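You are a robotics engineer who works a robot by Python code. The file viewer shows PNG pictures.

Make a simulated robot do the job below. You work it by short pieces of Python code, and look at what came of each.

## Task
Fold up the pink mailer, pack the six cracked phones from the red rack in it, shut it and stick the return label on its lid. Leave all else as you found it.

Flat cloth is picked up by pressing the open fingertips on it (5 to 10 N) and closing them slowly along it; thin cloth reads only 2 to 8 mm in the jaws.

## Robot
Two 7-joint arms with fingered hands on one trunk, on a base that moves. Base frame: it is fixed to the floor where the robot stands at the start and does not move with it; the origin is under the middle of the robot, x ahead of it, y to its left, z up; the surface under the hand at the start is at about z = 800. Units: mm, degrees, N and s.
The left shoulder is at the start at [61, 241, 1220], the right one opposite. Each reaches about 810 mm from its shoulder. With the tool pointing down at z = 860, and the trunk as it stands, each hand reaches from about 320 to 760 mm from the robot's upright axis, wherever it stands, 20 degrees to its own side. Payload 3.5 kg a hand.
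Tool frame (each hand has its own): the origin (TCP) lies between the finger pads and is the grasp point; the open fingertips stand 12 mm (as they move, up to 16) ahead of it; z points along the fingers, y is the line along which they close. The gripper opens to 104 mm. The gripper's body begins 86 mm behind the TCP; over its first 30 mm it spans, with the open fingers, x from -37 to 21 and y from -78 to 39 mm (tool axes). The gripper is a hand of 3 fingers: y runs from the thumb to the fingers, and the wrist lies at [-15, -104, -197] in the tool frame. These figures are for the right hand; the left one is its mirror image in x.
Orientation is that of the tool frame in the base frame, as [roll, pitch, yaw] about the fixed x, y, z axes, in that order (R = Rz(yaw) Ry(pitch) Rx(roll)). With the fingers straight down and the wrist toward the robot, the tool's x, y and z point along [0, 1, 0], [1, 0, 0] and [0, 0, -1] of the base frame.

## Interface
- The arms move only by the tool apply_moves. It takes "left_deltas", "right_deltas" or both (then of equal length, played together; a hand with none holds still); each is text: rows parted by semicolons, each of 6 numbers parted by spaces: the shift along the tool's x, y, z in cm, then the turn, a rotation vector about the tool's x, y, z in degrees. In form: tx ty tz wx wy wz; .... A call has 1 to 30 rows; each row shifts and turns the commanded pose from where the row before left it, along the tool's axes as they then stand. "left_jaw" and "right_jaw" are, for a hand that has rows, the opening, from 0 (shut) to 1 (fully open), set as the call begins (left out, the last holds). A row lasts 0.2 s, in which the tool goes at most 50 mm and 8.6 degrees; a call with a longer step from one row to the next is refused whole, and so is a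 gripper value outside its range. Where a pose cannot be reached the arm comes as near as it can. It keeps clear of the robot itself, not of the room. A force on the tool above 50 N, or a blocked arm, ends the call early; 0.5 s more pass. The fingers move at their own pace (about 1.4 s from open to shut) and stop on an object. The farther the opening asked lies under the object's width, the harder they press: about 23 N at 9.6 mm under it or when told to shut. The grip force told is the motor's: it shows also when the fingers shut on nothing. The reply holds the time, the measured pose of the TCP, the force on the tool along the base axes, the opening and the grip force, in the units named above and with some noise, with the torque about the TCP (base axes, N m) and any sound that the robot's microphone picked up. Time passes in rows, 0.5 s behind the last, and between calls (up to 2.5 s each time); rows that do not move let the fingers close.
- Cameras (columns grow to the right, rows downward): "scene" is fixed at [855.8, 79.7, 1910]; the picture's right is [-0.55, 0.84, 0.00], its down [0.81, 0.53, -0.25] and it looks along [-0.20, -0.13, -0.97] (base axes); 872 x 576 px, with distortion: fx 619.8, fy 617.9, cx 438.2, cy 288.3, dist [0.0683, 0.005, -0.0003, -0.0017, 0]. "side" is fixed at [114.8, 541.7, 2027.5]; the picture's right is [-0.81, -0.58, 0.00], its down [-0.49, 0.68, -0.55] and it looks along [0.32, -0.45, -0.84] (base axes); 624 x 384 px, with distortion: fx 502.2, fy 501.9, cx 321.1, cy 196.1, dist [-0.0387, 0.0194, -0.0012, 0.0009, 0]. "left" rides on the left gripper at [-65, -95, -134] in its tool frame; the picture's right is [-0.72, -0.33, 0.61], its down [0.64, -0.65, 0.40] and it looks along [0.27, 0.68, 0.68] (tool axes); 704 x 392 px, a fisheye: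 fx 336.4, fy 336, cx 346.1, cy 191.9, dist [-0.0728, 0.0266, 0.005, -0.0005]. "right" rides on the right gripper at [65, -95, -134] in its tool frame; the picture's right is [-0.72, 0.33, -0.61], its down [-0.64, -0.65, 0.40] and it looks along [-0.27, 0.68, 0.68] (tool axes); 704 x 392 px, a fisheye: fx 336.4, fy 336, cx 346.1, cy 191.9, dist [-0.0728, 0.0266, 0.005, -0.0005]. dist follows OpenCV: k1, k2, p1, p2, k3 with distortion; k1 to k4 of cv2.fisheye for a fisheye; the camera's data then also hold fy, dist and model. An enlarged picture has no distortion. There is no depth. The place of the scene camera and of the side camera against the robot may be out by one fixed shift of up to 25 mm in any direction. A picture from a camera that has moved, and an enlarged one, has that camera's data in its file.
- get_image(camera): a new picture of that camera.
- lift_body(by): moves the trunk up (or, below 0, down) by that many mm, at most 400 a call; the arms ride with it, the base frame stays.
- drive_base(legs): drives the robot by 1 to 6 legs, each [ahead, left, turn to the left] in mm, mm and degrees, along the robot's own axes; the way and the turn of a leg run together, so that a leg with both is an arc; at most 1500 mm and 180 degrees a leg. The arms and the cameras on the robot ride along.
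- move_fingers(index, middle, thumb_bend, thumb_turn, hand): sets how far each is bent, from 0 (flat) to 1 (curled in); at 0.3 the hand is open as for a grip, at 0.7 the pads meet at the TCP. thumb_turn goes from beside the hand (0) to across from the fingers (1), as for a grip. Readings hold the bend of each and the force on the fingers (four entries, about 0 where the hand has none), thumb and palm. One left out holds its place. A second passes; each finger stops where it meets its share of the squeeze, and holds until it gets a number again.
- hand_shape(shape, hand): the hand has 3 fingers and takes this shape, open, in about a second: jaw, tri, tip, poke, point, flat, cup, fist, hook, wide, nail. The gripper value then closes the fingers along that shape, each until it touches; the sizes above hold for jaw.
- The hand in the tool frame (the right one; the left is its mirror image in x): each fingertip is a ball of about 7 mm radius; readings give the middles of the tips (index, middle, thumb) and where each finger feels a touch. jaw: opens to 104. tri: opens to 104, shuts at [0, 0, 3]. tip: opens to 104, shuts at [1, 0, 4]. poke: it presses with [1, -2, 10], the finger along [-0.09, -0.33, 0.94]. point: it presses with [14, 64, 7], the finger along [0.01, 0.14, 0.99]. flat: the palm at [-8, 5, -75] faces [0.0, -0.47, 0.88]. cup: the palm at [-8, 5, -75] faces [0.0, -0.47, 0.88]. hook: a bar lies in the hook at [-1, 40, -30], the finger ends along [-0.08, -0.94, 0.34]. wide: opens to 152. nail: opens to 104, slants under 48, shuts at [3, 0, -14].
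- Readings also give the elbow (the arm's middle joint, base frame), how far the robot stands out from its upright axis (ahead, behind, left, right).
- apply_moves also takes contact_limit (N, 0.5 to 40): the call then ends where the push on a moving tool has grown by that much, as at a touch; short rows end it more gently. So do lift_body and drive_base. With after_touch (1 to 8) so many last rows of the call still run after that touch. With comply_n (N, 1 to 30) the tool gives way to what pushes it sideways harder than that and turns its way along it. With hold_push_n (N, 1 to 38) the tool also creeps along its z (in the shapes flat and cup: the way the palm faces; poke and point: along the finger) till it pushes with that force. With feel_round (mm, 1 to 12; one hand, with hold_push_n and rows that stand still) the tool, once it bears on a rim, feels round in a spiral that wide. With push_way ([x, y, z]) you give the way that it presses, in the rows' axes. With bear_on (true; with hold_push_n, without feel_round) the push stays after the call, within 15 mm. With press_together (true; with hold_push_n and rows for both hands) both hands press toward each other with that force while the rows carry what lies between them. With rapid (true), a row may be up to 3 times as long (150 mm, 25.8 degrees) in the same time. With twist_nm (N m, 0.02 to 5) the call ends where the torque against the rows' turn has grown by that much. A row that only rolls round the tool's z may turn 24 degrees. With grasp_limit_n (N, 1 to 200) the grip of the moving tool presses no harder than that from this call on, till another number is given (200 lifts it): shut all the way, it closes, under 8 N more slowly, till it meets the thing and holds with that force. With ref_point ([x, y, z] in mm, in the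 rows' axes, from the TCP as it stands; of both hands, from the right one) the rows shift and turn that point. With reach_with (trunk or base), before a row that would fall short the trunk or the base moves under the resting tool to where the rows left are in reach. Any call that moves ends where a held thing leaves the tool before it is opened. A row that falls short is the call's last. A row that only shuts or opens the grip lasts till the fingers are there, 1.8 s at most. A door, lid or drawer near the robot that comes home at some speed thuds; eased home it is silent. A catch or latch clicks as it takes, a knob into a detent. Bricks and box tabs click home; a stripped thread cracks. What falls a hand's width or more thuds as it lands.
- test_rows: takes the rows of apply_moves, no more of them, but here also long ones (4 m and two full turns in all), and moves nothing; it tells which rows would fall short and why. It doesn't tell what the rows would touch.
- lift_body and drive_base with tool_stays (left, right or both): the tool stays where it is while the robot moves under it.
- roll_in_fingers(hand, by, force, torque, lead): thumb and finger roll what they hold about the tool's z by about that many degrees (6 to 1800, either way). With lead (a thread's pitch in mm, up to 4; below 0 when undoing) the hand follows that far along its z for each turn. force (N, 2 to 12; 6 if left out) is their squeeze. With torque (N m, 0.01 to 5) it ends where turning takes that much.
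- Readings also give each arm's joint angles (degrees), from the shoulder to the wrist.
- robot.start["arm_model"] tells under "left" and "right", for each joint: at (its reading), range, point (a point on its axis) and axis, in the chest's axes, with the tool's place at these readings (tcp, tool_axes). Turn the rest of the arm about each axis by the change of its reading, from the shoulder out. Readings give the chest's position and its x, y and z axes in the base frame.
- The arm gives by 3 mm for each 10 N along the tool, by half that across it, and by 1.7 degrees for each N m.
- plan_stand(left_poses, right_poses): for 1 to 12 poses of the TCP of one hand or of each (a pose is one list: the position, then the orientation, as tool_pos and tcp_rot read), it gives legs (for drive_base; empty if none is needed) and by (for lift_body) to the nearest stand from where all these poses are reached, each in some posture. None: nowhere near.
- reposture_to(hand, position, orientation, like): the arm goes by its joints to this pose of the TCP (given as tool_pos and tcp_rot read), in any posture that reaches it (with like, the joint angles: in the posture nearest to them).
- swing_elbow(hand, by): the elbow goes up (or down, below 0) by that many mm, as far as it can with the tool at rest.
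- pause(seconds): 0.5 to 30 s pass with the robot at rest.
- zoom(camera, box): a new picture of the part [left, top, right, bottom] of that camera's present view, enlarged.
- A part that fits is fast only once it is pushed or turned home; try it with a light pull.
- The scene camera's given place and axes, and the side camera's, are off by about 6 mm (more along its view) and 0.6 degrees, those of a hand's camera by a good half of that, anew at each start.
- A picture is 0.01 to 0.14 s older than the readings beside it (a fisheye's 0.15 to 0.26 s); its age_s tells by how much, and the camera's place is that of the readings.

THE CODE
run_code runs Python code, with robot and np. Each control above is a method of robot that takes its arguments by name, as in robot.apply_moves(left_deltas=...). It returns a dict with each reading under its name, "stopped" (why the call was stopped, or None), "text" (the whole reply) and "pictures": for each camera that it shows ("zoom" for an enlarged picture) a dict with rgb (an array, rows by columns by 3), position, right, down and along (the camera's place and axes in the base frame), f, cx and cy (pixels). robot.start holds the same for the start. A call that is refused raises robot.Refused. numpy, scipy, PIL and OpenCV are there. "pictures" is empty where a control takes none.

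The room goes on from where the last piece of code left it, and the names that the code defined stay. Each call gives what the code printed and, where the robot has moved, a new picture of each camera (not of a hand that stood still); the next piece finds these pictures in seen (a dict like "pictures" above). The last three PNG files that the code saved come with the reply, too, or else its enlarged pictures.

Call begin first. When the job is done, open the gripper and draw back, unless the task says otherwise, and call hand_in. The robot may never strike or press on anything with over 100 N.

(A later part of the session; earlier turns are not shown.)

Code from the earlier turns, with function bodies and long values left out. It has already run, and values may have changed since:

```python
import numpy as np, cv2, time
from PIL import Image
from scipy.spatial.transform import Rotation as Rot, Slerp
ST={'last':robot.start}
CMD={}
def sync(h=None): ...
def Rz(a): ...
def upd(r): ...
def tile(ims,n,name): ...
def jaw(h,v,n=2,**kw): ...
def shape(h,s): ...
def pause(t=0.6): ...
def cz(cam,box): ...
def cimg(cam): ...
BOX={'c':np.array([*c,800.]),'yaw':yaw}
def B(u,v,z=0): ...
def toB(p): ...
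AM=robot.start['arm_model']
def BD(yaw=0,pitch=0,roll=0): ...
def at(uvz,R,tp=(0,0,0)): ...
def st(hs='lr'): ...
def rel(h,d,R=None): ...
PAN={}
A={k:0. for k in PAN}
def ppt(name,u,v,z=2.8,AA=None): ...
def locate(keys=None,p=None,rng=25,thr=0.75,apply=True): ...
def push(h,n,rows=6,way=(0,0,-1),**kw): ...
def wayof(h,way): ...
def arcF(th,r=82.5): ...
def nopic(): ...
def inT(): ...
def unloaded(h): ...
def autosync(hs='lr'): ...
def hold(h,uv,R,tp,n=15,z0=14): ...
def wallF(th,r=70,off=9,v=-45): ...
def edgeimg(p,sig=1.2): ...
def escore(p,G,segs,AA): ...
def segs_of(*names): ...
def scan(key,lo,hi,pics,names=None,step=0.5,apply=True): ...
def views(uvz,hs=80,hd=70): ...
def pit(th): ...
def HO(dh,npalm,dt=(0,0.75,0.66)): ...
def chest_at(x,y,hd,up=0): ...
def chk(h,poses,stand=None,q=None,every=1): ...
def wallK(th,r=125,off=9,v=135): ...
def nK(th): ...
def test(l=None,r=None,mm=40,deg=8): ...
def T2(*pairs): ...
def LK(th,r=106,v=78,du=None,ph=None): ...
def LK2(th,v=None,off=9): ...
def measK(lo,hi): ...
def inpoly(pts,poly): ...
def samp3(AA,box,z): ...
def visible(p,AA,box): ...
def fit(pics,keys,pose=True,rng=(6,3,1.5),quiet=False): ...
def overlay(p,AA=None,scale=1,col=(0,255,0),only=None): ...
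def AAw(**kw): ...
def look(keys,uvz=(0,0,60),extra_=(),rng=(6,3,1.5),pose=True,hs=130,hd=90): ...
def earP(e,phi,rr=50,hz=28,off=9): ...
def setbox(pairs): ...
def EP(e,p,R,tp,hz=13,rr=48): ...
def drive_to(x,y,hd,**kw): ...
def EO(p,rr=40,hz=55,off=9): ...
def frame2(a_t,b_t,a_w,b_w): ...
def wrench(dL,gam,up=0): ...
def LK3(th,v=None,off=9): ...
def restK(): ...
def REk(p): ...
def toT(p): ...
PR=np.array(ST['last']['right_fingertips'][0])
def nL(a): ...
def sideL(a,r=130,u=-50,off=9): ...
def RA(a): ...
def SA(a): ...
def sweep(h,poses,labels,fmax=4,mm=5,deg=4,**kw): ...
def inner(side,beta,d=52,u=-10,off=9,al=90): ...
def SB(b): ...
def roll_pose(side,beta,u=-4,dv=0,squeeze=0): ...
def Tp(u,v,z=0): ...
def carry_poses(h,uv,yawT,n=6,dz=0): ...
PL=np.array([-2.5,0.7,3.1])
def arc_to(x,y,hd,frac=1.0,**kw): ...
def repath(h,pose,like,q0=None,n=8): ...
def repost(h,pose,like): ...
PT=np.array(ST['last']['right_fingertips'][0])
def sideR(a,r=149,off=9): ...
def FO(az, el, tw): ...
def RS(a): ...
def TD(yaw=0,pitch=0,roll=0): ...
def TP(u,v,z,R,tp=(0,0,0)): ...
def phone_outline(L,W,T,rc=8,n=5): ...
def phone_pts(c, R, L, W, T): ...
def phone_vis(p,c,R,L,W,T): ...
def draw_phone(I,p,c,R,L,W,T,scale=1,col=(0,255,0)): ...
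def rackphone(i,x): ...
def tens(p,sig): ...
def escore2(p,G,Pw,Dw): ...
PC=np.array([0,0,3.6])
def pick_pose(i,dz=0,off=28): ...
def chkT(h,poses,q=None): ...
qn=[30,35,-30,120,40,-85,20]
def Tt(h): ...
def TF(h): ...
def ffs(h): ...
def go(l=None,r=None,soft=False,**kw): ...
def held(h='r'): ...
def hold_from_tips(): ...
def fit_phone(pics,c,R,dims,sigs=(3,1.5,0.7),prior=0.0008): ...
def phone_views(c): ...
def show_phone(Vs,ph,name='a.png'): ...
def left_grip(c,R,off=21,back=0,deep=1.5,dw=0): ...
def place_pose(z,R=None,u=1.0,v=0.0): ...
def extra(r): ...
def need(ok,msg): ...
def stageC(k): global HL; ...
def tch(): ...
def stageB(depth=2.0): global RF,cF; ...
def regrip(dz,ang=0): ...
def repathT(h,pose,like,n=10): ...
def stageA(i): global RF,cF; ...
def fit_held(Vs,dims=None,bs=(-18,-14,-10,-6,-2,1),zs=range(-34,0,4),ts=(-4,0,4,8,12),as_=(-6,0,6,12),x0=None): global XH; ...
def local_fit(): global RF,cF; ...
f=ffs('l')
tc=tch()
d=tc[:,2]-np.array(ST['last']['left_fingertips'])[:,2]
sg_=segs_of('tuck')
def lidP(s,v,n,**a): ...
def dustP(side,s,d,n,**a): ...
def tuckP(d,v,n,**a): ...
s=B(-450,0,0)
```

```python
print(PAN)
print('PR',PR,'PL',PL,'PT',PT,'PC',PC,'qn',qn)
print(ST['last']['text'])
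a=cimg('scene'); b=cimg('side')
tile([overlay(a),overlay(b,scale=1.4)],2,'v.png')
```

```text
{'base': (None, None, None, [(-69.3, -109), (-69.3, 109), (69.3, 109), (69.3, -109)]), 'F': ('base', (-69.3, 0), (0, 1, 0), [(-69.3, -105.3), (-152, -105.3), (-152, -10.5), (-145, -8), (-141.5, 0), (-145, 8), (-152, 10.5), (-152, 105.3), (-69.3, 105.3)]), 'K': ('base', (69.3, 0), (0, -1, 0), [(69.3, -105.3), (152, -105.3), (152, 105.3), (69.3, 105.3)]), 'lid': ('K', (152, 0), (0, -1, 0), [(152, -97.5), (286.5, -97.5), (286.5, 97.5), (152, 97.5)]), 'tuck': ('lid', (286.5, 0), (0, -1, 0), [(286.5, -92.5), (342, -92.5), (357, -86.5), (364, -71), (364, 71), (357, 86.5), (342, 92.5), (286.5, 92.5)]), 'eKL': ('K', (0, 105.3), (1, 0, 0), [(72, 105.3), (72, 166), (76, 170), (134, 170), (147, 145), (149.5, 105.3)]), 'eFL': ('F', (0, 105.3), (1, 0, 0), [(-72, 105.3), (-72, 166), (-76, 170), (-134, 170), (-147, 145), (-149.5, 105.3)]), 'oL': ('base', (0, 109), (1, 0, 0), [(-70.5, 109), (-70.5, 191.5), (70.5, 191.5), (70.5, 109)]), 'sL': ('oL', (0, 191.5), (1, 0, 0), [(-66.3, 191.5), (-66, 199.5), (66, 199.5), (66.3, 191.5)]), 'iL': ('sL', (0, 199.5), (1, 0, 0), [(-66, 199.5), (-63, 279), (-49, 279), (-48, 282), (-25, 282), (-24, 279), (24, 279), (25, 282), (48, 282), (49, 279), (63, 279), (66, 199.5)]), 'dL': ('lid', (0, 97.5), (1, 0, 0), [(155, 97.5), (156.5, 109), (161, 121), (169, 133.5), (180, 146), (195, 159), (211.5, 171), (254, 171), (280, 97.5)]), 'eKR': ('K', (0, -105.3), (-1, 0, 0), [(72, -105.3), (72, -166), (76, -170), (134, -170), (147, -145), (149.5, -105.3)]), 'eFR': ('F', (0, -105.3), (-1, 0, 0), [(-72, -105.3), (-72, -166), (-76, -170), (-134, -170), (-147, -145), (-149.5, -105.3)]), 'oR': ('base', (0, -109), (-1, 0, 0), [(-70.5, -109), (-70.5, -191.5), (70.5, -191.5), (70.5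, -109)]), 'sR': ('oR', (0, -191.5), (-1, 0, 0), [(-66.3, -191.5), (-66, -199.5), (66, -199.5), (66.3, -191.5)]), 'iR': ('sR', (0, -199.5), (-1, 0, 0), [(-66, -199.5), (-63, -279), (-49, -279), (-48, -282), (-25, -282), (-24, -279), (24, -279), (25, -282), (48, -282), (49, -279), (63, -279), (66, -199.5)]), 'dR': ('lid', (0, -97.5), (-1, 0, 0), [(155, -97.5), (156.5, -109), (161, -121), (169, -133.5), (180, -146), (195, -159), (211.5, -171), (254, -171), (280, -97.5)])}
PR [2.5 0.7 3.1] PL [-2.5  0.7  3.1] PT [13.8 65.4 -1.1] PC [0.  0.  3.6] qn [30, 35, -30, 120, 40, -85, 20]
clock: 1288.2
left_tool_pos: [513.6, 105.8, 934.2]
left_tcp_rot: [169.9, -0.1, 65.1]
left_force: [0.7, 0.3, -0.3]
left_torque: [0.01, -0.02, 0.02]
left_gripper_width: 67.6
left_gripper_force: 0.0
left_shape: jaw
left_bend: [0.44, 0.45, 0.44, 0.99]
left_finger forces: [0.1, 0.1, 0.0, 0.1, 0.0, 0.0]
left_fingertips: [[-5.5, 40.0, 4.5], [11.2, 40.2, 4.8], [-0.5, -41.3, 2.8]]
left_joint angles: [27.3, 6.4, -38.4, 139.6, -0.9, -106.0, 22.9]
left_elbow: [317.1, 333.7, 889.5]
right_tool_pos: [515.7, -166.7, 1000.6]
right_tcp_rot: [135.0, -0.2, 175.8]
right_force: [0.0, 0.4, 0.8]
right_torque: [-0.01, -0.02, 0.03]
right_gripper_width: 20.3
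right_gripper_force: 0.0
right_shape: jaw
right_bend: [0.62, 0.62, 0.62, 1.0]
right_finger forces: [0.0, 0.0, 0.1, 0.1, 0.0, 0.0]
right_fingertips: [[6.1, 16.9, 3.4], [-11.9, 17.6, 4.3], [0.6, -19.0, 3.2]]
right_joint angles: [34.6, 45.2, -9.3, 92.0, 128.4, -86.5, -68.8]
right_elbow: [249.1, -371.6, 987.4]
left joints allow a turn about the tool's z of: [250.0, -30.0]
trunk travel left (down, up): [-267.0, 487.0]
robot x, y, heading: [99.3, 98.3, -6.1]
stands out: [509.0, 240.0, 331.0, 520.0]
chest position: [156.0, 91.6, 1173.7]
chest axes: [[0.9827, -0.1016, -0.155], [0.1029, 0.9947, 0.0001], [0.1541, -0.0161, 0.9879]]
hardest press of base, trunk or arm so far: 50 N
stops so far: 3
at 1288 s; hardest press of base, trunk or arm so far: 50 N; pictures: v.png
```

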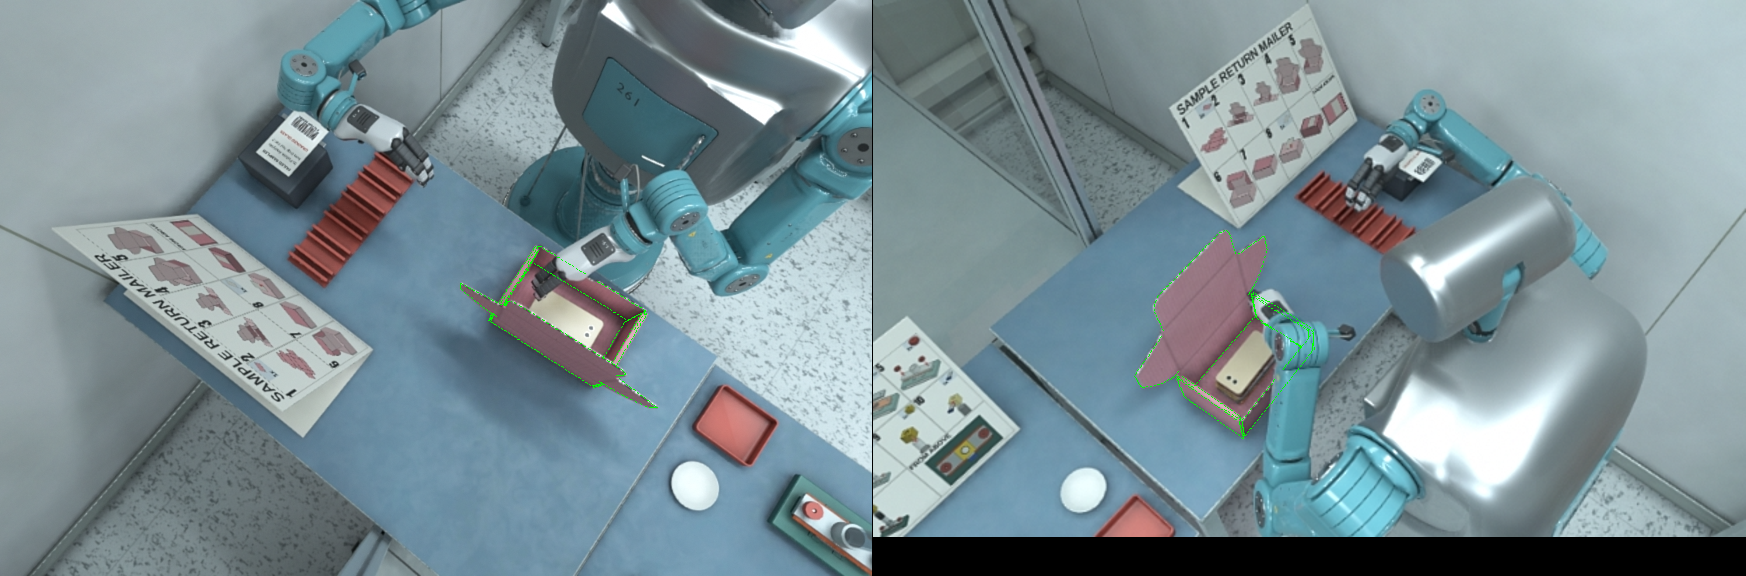

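```python
p=cz('side',[205,60,355,165]); Image.fromarray(p['rgb']).save('c1.png')
p=cz('scene',[150,200,380,400]); Image.fromarray(p['rgb']).rotate(145,expand=True).save('c2.png')
print(AM['left']['range'],AM['right']['range'])
```

```text
[[-66.0, 170.0], [-23.0, 147.0], [-147.0, 147.0], [2.0, 144.0], [-164.0, 164.0], [-115.0, 115.0], [-172.0, 172.0]] [[-66.0, 170.0], [-23.0, 147.0], [-147.0, 147.0], [2.0, 144.0], [-164.0, 164.0], [-115.0, 115.0], [-172.0, 172.0]]
at 1288 s; hardest press of base, trunk or arm so far: 50 N; pictures: c1.png, c2.png
```

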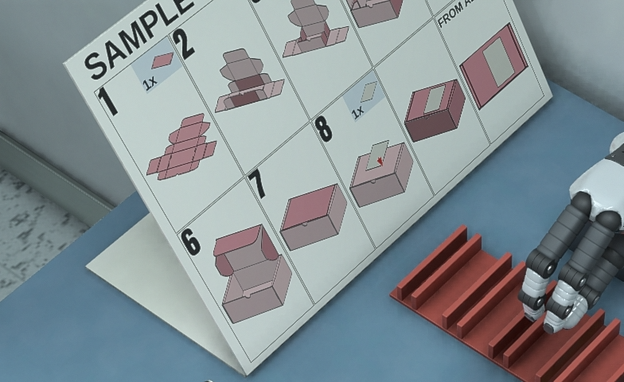

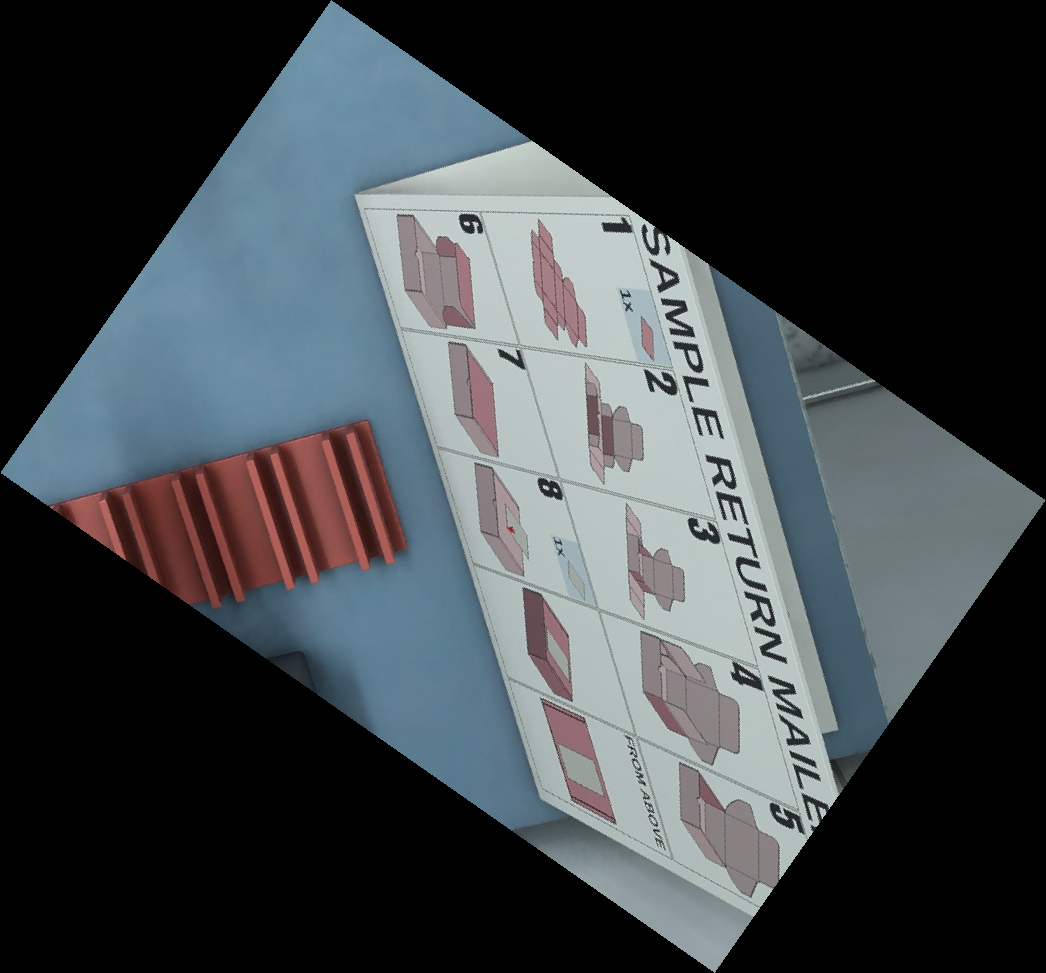

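```python
def slerp_poses(a,b,n):
    from scipy.spatial.transform import Slerp
    S=Slerp([0,1],Rot.from_matrix([a[1],b[1]]))
    return [(a[0]+(b[0]-a[0])*t,S(t).as_matrix()) for t in np.linspace(0,1,n+1)[1:]]
def chain(h,poses,n=4):
    out=[]; a=CMD[h]
    for b in poses: out+=slerp_poses(a,b,n); a=b
    return out
def corner(h,th,s=88,d=45,vf=78,fl=95,off=0):
    # jaw across the lid's corner; hand from the side
    sg=1 if h=='l' else -1; S='L' if h=='l' else 'R'
    a={'lid':th,'d'+S:fl}
    f=lidP(s,sg*vf,9,**a); t=dustP(S,s,d,9,**a)
    sdir=lidP(s+1,0,0,**a)-lidP(s,0,0,**a)
    y=(f-t)/np.linalg.norm(f-t); x=-sg*sdir; x=x-y*(x@y); x/=np.linalg.norm(x); z=np.cross(x,y)
    R=Rz(BOX['yaw'])@np.stack([x,y,z],1)
    return at((f+t)/2-z*off,R,PC),(np.linalg.norm(f-t)-14)/104
for up in (50,120):
    stand=(90,153,0.4,up); print('UP',up)
    Rs=FO(-30,-5,90); chk('l',chain('l',[at(lidP(92,20,-60),Rs,PL),at(lidP(92,20,-9),Rs,PL)]),stand,every=4)
    Rr=FO(90,-10,-90); chk('r',chain('r',[at(dustP('R',80,110,30),Rr,PR)]+[at(dustP('R',80,52,9,dR=f),Rr,PR) for f in (-10,45,94)]),stand,every=3)
    Rt=BD(30,20); chk('r',[at(tuckP(55,-20,9,tuck=f),Rt,PR) for f in (-10,45,94)],stand,q=qn)
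    for h in 'lr': chk(h,[corner(h,th)[0] for th in (0,25,52)],stand,q=qn)
print(corner('r',0)[1])
```

```text
UP 50
l [-16 -32 145] err 0 0 q [ 13   2 -44 128 -16 -73  42] elbow [-329  233  121] wrist [-170   64  276]
l [ 28  21 176] err 0 0 q [-12 -17 -32 113 -86 -32 146] elbow [-451  139  145] wrist [-195   30  179]
r [   8 -294  190] err 0 0 q [ 25  48  -5  77 133 -84 -65] elbow [-287 -462  231] wrist [ -12 -513  231]
r [ 111 -210  160] err 0 0 q [ 29  43 -25  81 129 -41  -2] elbow [-269 -439  216] wrist [   6 -407  179]
r [  99 -165  160] err 0 0 q [ 28  43 -29  89 125 -33   2] elbow [-274 -436  211] wrist [  -5 -362  180]
r [  71 -147  162] err 0 0 q [ 23  46 -30  97 124 -27   4] elbow [-292 -446  213] wrist [ -33 -344  181]
r [  41 -135  164] err 0 0 q [ 19  49 -30 105 122 -22   6] elbow [-311 -457  217] wrist [ -63 -332  183]
r [  25 -106  165] err 0 0 q [ 20  50 -37 110 118 -14  11] elbow [-308 -461  222] wrist [ -80 -303  184]
r [103 -23 272] err 0 0 q [ 55  14 -37 115  26 -85  23] elbow [-141 -295  232] wrist [ -33 -119  422]
r [ 52 -23 268] err 0 0 q [ 51  15 -38 126  23 -92  28] elbow [-156 -300  217] wrist [ -84 -119  418]
r [ 26 -23 230] err 0 0 q [ 44  17 -42 131  18 -88  30] elbow [-187 -313  192] wrist [-110 -119  379]
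l [ 60  94 172] err 0 0 q [ 32   7   4  73  94 -84   9] elbow [-233  282  156] wrist [ 45 316 158]
l [ 24  94 159] err 0 0 q [ 26   5   8  78  97 -86 -17] elbow [-260  272  142] wrist [ 16 316 139]
l [ -5  94 128] err 0 0 q [ 22   4  10  76 101 -92 -48] elbow [-276  264  135] wrist [ -3 316 108]
r [ 60 -94 172] err 0 0 q [ 31   8   5  74  94 -84   9] elbow [-233 -283  155] wrist [  45 -316  158]
r [ 24 -94 159] err 0 0 q [ 25   5   8  79  98 -86 -17] elbow [-260 -273  141] wrist [  16 -316  139]
r [ -5 -94 128] err 0 0 q [ 22   4  10  77 101 -92 -48] elbow [-276 -265  134] wrist [  -3 -316  107]
UP 120
l [-16 -32 145] err 0 0 q [  7   5 -43 119 -19 -57  45] elbow [-362  247  188] wrist [-170   64  276]
l [ 28  21 176] err 0 0 q [ -6  -8 -35 100 -96 -39 169] elbow [-428  184  198] wrist [-195   30  179]
r [   8 -294  190] err 0 0 q [ 26  43  -8  65 130 -88 -76] elbow [-278 -442  284] wrist [ -12 -513  231]
r [ 111 -210  160] err 0 0 q [ 28  35 -22  66 129 -49 -15] elbow [-262 -403  260] wrist [   6 -407  179]
r [  99 -165  160] err 0 0 q [ 25  34 -24  75 127 -41 -12] elbow [-274 -397  250] wrist [  -5 -362  180]
r [  71 -147  162] err 0 0 q [ 20  35 -25  84 126 -36 -10] elbow [-299 -405  247] wrist [ -33 -344  181]
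r [  41 -135  164] err 0 0 q [ 14  37 -25  92 125 -31  -9] elbow [-323 -414  247] wrist [ -63 -332  183]
r [  25 -106  165] err 0 0 q [ 13  37 -28  97 122 -25  -7] elbow [-330 -413  244] wrist [ -80 -303  184]
r [103 -23 272] err 0 0 q [ 46  15 -39 113  20 -75  21] elbow [-178 -302  267] wrist [ -33 -119  422]
r [ 52 -23 268] err 0 0 q [ 40  17 -40 124  16 -80  25] elbow [-202 -310  250] wrist [ -84 -119  418]
r [ 26 -23 230] err 0 0 q [ 33  19 -43 127  10 -76  26] elbow [-236 -321  232] wrist [-110 -119  379]
l [ 60  94 172] err 0 0 q [ 34   6   7  55  92 -86  -7] elbow [-222  273  231] wrist [ 45 316 158]
l [ 24  94 159] err 0 0 q [ 28   4   9  60  96 -90 -32] elbow [-248  267  216] wrist [ 16 316 139]
l [ -5  94 128] err 0 0 q [ 26   3  11  56  98 -96 -64] elbow [-257  264  212] wrist [ -3 316 108]
r [ 60 -94 172] err 0 0 q [ 33   6   7  56  92 -86  -6] elbow [-222 -274  229] wrist [  45 -316  158]
r [ 24 -94 159] err 0 0 q [ 28   4   9  61  96 -89 -32] elbow [-249 -268  215] wrist [  16 -316  139]
r [ -5 -94 128] err 0 0 q [ 26   4  11  57  99 -96 -64] elbow [-257 -265  211] wrist [  -3 -316  108]
0.4411039482296155
at 1288 s; hardest press of base, trunk or arm so far: 50 N; pictures: none, as the robot has not moved
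```

```python
go(l=rel('l',(-25,0,20)),quiet=True)
r=upd(robot.lift_body(by=80)); sync(); print(r['stopped'])
drive_to(90,153,0.4)
shape('l','poke'); shape('r','poke'); sync(); st()
print(ST['last']['left_joint angles'],ST['last']['right_joint angles'],ST['last']['chest position'])
Rs=FO(-30,-12,72)
chk('l',chain('l',[at(lidP(85,20,-60),Rs,PL),at(lidP(85,20,-9),Rs,PL)]),every=2)
print(test(l=[at(lidP(85,20,-60),Rs,PL),at(lidP(85,20,-9),Rs,PL)]))
```

```text
None
[89.7, 151.8, 0.6] None []
l tcp [-59.9  46.8 231.3] tips [[-59.6, 45.0, 229.5], [-68.8, 59.9, 276.8], [-71.2, 44.2, 271.5]] F [-0.1  0.9 -0.1] ff [0.0, 0.1, 0.0, 0.0, 0.0, 0.0] touch None
r tcp [  -8.6 -221.3  280.1] tips [[-11.4, -217.3, 278.5], [2.7, -253.7, 308.4], [-19.5, -246.8, 308.6]] F [ 0.3 -0.   0.6] ff [0.0, 0.1, 0.0, 0.0, 0.0, 0.0] touch None
[25.6, 2.9, -37.1, 139.8, -1.6, -109.9, 20.7] [35.1, 33.2, 0.0, 85.6, 116.6, -97.5, -64.7] [123.8, 150.8, 1252.7]
l [-41  41 216] err 0 0 q [ 10   6 -35 141 -10 -84  34] elbow [-347  252  152] wrist [-201  120  351]
l [ -3  28 186] err 0 0 q [-18 -16 -23 123 -35 -22  62] elbow [-486  145  177] wrist [-216   86  223]
l [ 28  22 170] err 0 0 q [ -5  -4 -36 104 -90 -39 146] elbow [-426  198  152] wrist [-195   41  165]
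l [ 54  22 168] err 0 0 q [ -1  -5 -34 100 -89 -38 146] elbow [-404  193  151] wrist [-169   41  164]
['every row is in reach']
True
at 1296 s; hardest press of base, trunk or arm so far: 50 N; pictures: scene, right, left, side
```

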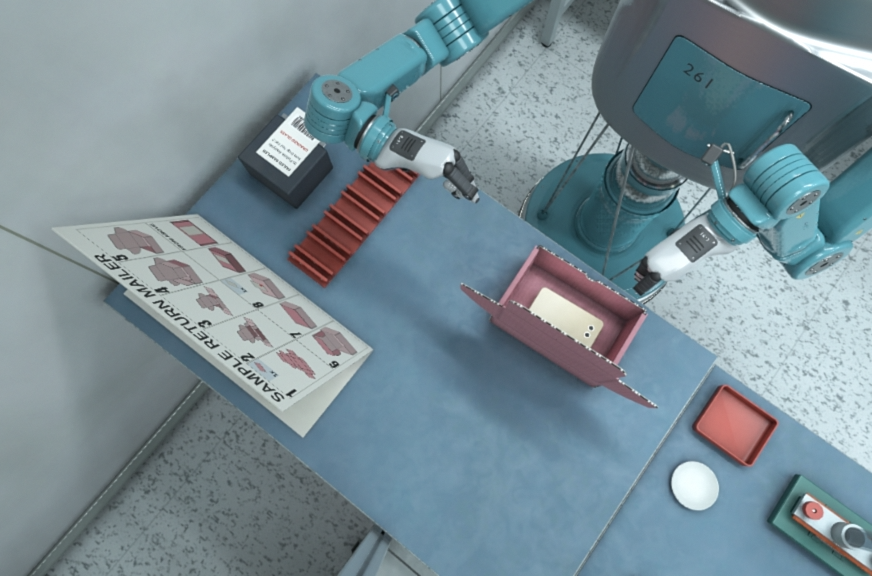

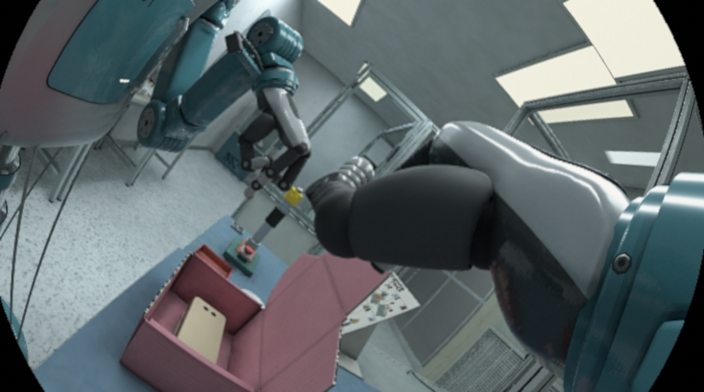

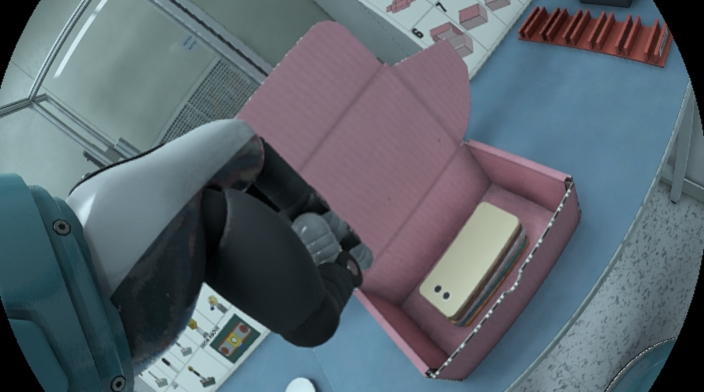

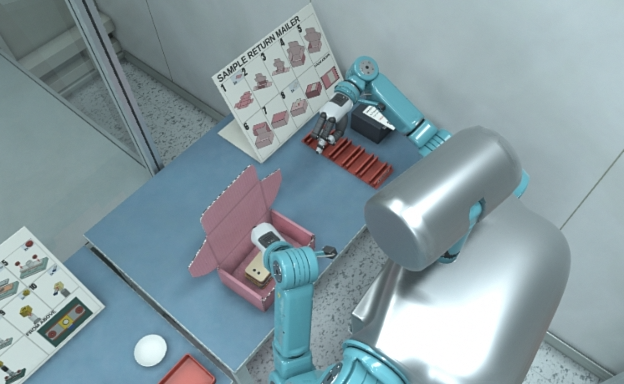

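```python
V=look(['lid','tuck','dL','dR'],(60,0,130),extra_=('left','right'),rng=(3,1.5),hs=150,hd=100)
Rs=FO(-32,-12,72); Rr=FO(85,-15,-90)
r=go(l=[at(lidP(125,30,-80),Rs,PL)],r=[at(dustP('R',100,130,20),Rr,PR)],quiet=True)
print(r['left_joint angles'],r['right_joint angles'],toB(r['left_elbow']),toB(r['right_elbow']))
r=go(l=[at(lidP(85,20,-20),Rs,PL)],r=[at(dustP('R',80,110,25),Rr,PR)],mm=15,quiet=True)
print(r['left_joint angles'],r['right_joint angles'],toB(r['left_elbow']),toB(r['right_elbow'])); st()
```

```text
fit {'lid': -1.1, 'tuck': -1.9, 'dL': 0.1, 'dR': -1.5} moved [ 0.4 -0. ] 0.0
[-0.5, 8.4, -46.9, 117.7, -76.1, -52.4, 137.2] [21.3, 31.4, -4.5, 81.4, 100.9, -50.8, 9.2] [-406.2  262.6  149.4] [-297.1 -398.   211.7]
[7.8, 5.6, -44.8, 100.6, -78.2, -48.8, 148.4] [21.4, 28.2, -5.9, 79.2, 99.9, -49.3, 6.2] [-365.   250.9  153.7] [-297.2 -379.7  203.4]
l tcp [ 55.2  23.4 167.6] tips [[57.0, 22.2, 168.8], [13.6, 47.8, 167.2], [19.4, 40.5, 181.1]] F [-0.7 -0.6  0.2] ff [0.1, 0.1, 0.0, 0.0, 0.0, 0.0] touch None
r tcp [ 103.8 -209.7  159.9] tips [[104.5, -206.1, 162.3], [95.6, -256.4, 163.2], [97.8, -247.1, 176.2]] F [-0.1  0.3 -0.7] ff [0.1, 0.1, 0.1, 0.0, 0.1, 0.0] touch None
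at 1300 s; hardest press of base, trunk or arm so far: 50 N; pictures: scene, right, left, side, 1519_zoom.png, 1520_zoom.png
```

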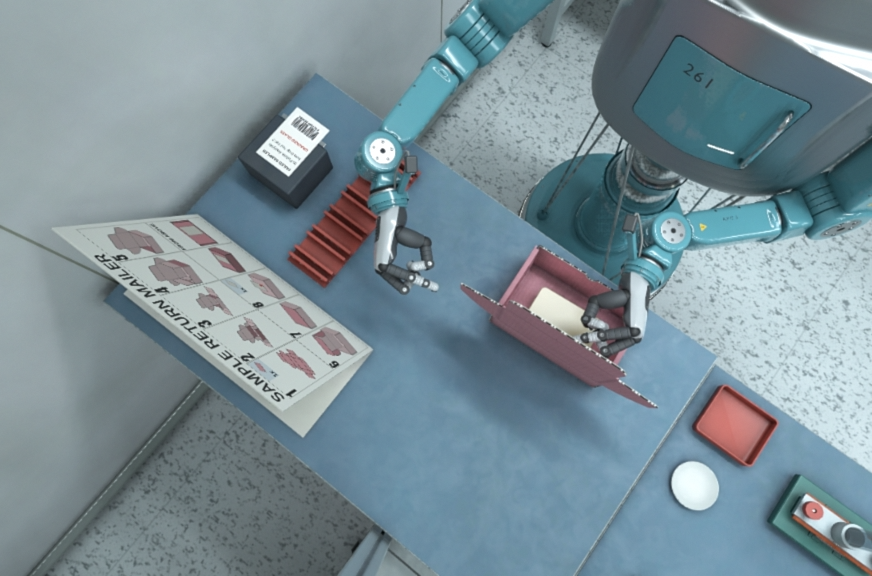

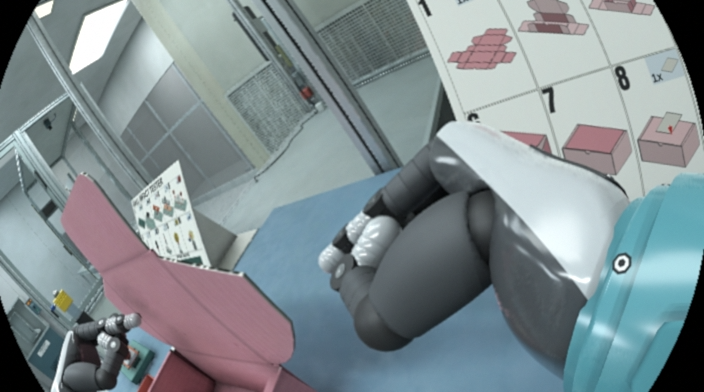

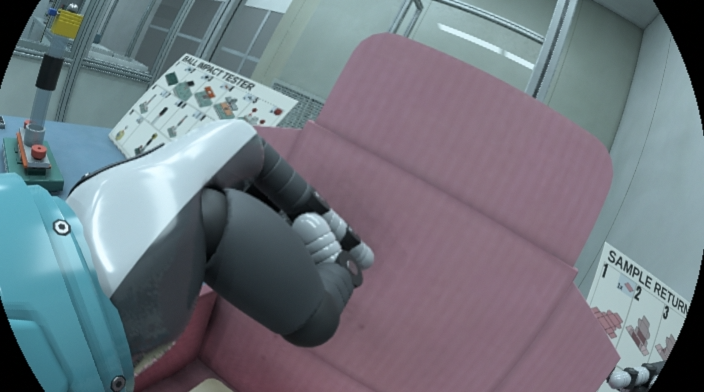

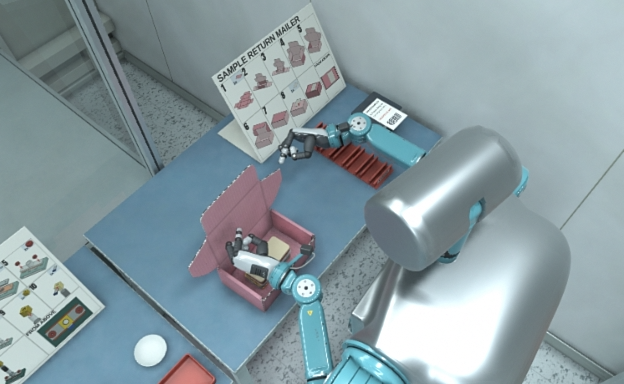

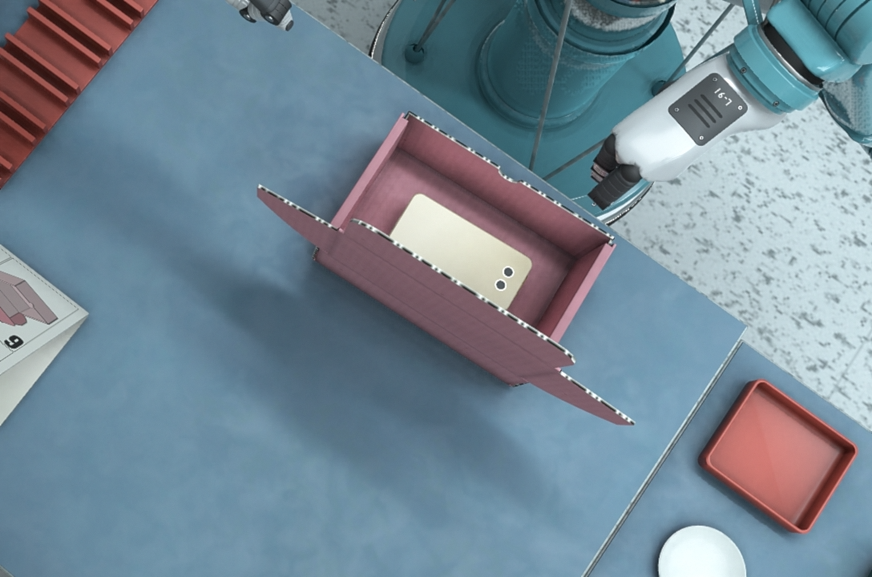

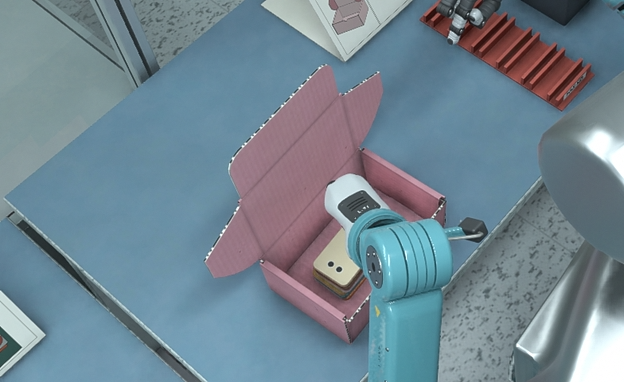

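```python
go(l=[at(lidP(85,-55,-16),Rs,PL),at(lidP(85,-55,-9),Rs,PL)],r=[at(dustP('R',80,54,25),Rr,PR),at(dustP('R',80,54,14),Rr,PR)],mm=12,quiet=True); st()
fs=[0,10,20,30,40,50,60,70,80,88]
ok=sweep('r',[at(dustP('R',80,54,9,dR=f),Rr,PR) for f in fs],fs,fmax=4.5,mm=4)
st()
V=look(['lid','dR'],(60,0,130),extra_=('left','right'),rng=(3,1.5),hs=150,hd=100) if False else None
A['dR']=88
V=look(['lid','dR'],(60,0,130),extra_=('left','right'),rng=(6,3,1.5),hs=150,hd=100)
tile([overlay(v) for v in V],2,'v.png')
```

```text
l tcp [ 67.3 -52.8 167.7] tips [[69.2, -53.9, 168.9], [25.8, -28.3, 167.3], [31.6, -35.6, 181.2]] F [-0.3 -0.4 -1.1] ff [0.1, 0.0, 0.0, 0.0, 0.0, 0.1] touch None
r tcp [  93.  -154.5  161.8] tips [[93.7, -151.0, 164.2], [84.9, -201.2, 165.1], [87.1, -192.0, 178.1]] F [-0.9 -1.7  0.6] ff [0.0, 0.0, 0.0, 0.0, 2.0, 0.0] touch [None, None, array([  71.7, -169.5,  170.4])]
0 [ 0.1 -0.1  0.3] [0.3, 0.1, 0.0, 0.0, 0.0, 0.0] [[81.3, -150.4, 162.6], None, None]
10 [ 1.4  0.1 -0.4] [1.0, 0.0, 0.0, 0.0, 0.0, 0.1] [[74.3, -150.5, 164.2], None, None]
20 [1.5 0.2 0.2] [1.7, 0.0, 0.0, 0.0, 0.0, 0.0] [[63.9, -149.1, 163.6], None, None]
30 [ 3.4  0.5 -0.3] [2.3, 0.1, 0.0, 0.0, 0.0, 0.0] [[56.2, -145.8, 166.0], None, None]
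40 [ 2.7 -1.  -0.5] [2.2, 0.1, 0.1, 0.0, 0.0, 0.1] [[44.7, -139.9, 166.1], None, None]
50 [ 1.2 -1.1  0.7] [1.5, 0.0, 0.0, 0.0, 0.1, 0.0] [[38.4, -134.8, 168.2], None, None]
60 [ 1.8 -0.9 -1.2] [1.7, 0.1, 0.0, 0.0, 0.0, 0.1] [[31.8, -126.6, 169.0], None, None]
70 [ 1.5 -1.  -0.9] [1.8, 0.1, 0.0, 0.0, 0.0, 0.1] [[26.9, -119.6, 168.1], None, None]
80 [ 0.1 -2.1  0.7] [1.9, 0.1, 0.0, 0.1, 0.0, 0.0] [[30.4, -107.7, 169.2], None, None]
88 [ 0.2 -1.9  0.3] [1.8, 0.0, 0.1, 0.0, 0.0, 0.0] [[30.7, -100.7, 166.8], None, None]
l tcp [ 65.9 -52.  168.2] tips [[68.7, -54.3, 169.2], [24.5, -27.6, 167.8], [30.2, -34.8, 181.7]] F [ 0.4  0.3 -0.3] ff [0.0, 0.1, 0.1, 0.0, 0.0, 0.0] touch None
r tcp [  25.  -112.3  166. ] tips [[27.9, -108.7, 167.1], [16.9, -159.0, 169.2], [18.6, -150.0, 181.9]] F [ 0.2 -1.9  0.3] ff [1.8, 0.0, 0.1, 0.0, 0.0, 0.0] touch [array([  30.7, -100.7,  166.8]), None, None]
fit {'lid': 0.8, 'dR': 88.0} moved [0.  0.4] -0.0
at 1313 s; hardest press of base, trunk or arm so far: 50 N; pictures: scene, right, left, side, v.png
```

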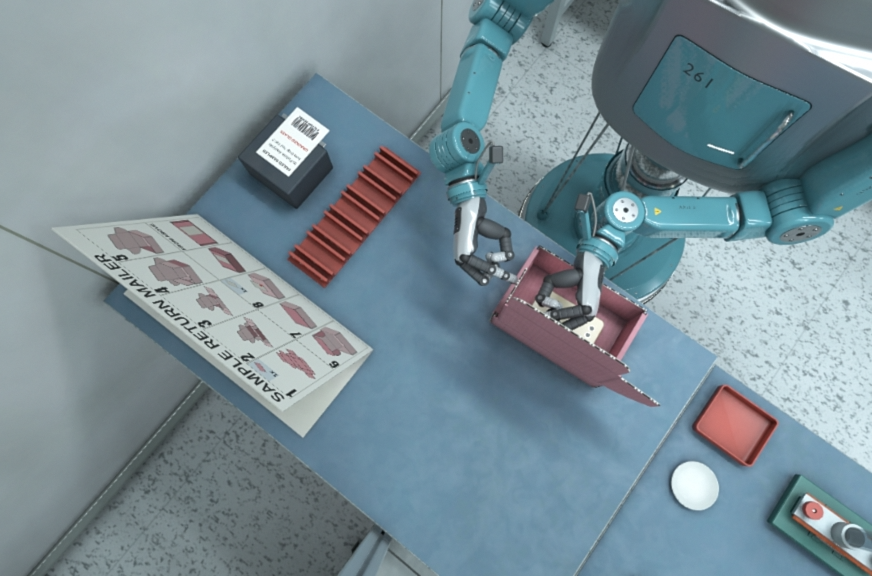

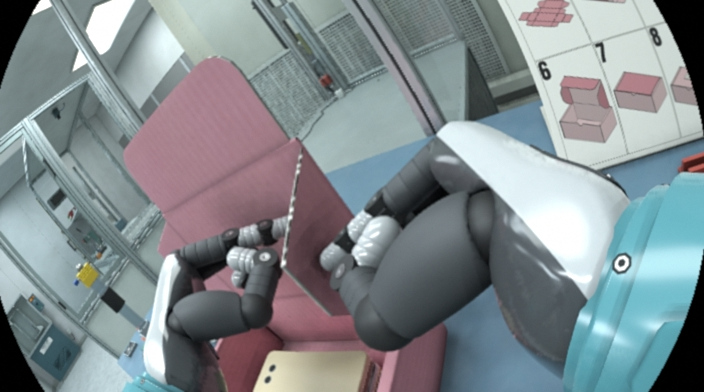

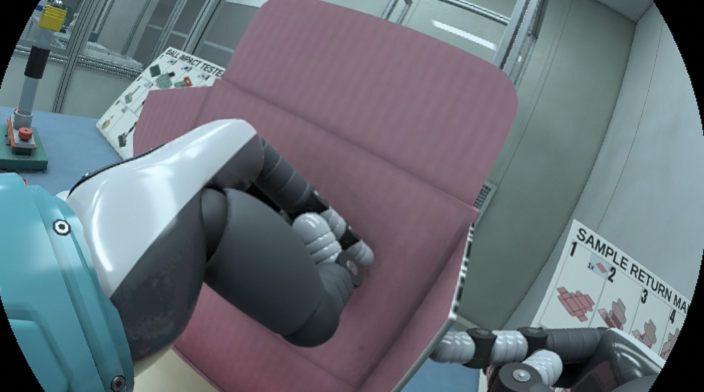

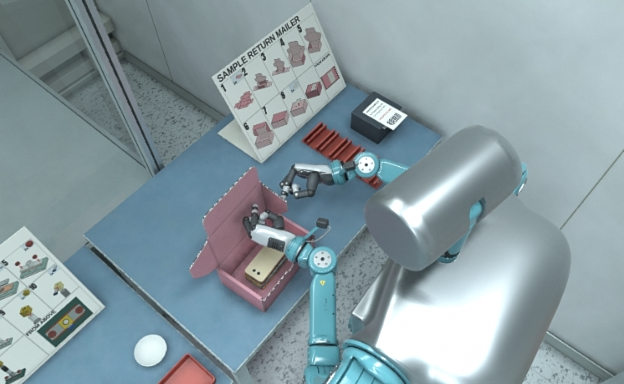

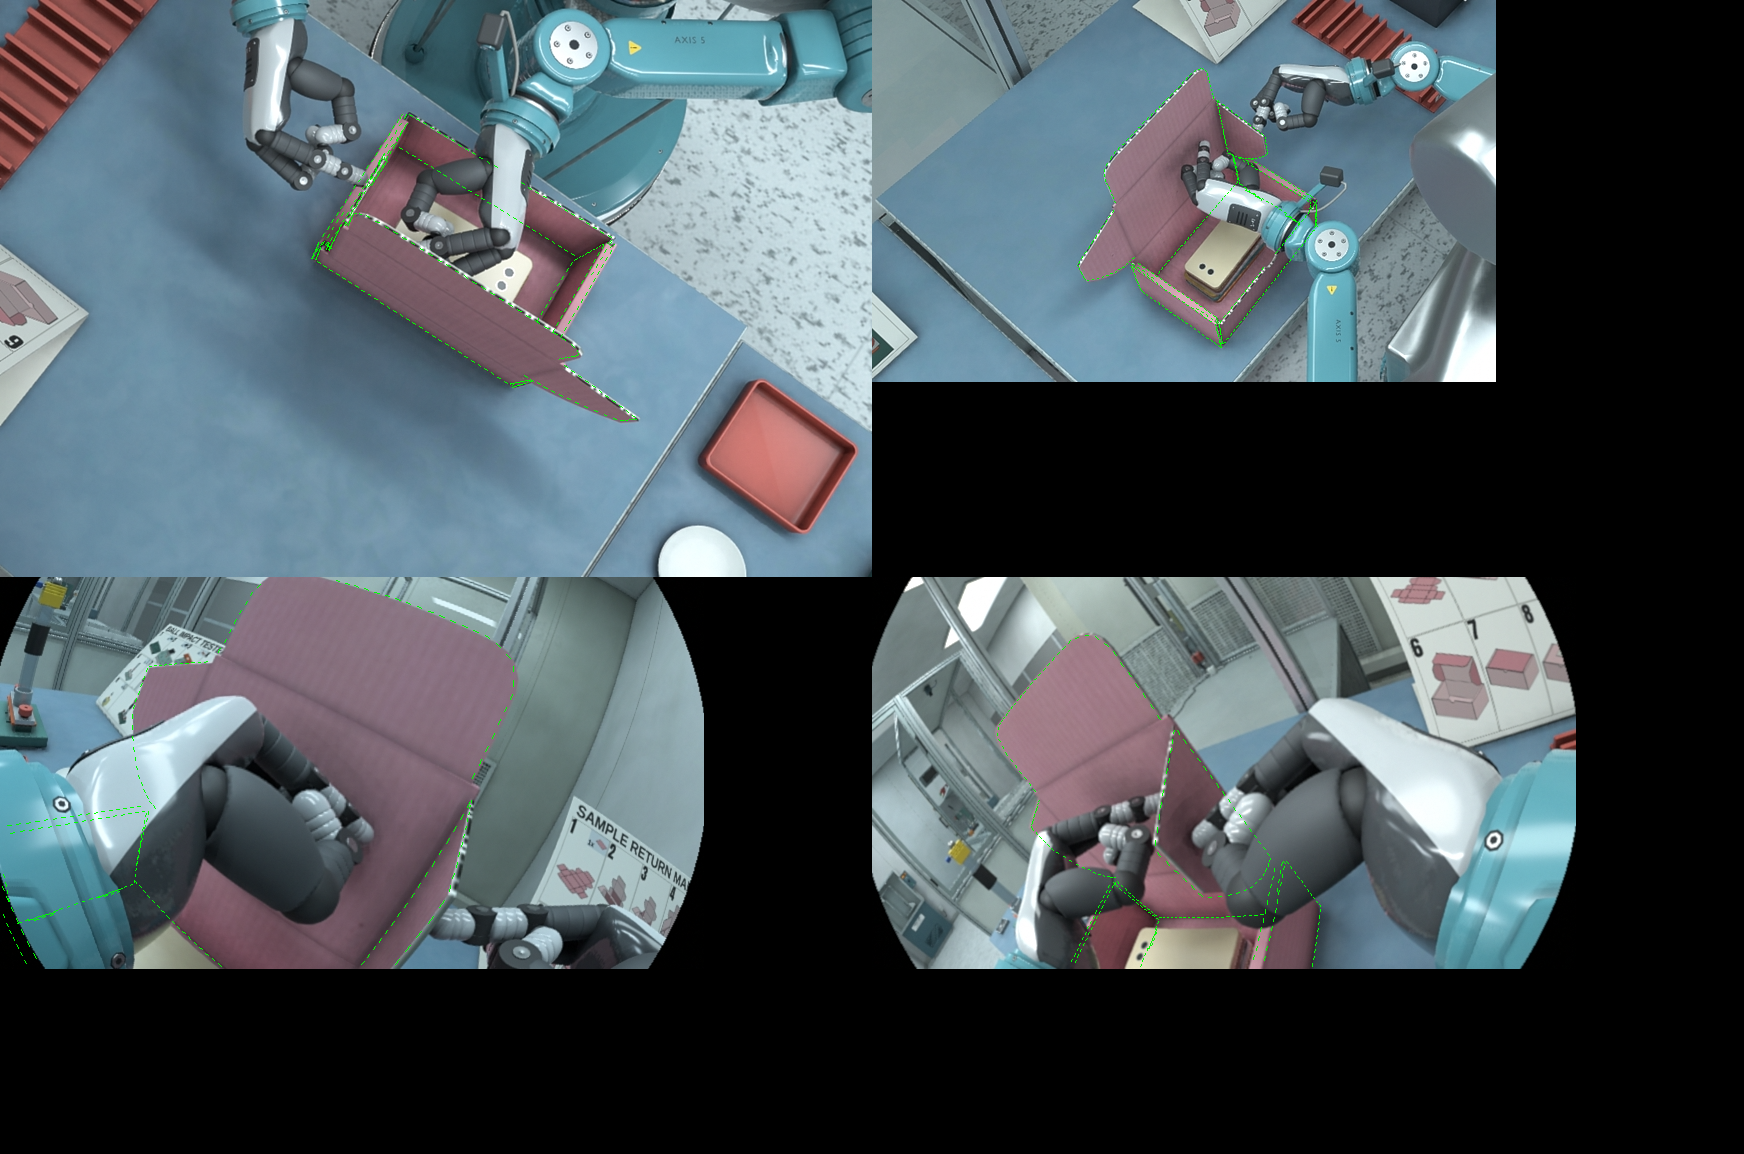

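```python
go(r=[at(dustP('R',80,54,9,dR=f),Rr,PR) for f in (92,80,70,60,50,40,30)]+[at(dustP('R',90,100,20,dR=25),Rr,PR)],mm=6,quiet=True)
Rt=BD(50,20)
P1=at((110,-170,300),FO(75,-45,-70),PR); P2=at(tuckP(110,-20,30),Rt,PR)
chk('r',chain('r',[P1,P2,at(tuckP(56,-20,22),Rt,PR)]),every=2)
go(l=[at(lidP(85,-20,-12),Rs,PL),at(lidP(85,-20,-9),Rs,PL)],quiet=True,mm=10)
r=go(r=[P1,P2],quiet=True); print(r['right_joint angles'])
A['dR']=48
V=look(['lid','dR','tuck'],(60,0,130),extra_=('left','right'),rng=(8,4,1.5),hs=150,hd=100)
tile([overlay(v) for v in V],2,'v.png')
```

```text
r [  65 -194  205] err 0 0 q [ 14  37  -7 102  87 -43  24] elbow [-331 -417  216] wrist [ -58 -372  260]
r [  94 -180  268] err 0 0 q [ 29  39 -13 108  66 -52  39] elbow [-277 -424  245] wrist [ -36 -339  358]
r [ 111 -136  307] err 0 0 q [ 45  36 -23 108  59 -61  32] elbow [-217 -407  275] wrist [ -13 -284  422]
r [113 -61 322] err 0 0 q [ 59  27 -36 102  58 -66  13] elbow [-162 -364  307] wrist [  11 -204  459]
r [112 -23 315] err 0 0 q [ 64  23 -42  99  57 -67   4] elbow [-143 -338  320] wrist [  17 -160  465]
r [106 -23 289] err 0 0 q [ 60  24 -43 100  55 -65   4] elbow [-153 -343  305] wrist [  11 -160  438]
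[67.7, 23.3, -44.8, 97.1, 59.0, -66.5, 5.5]
fit {'lid': 0.8, 'dR': 54.2, 'tuck': -2.9} moved [1.  0.4] 0.25
at 1322 s; hardest press of base, trunk or arm so far: 50 N; pictures: scene, right, left, side, v.png
```

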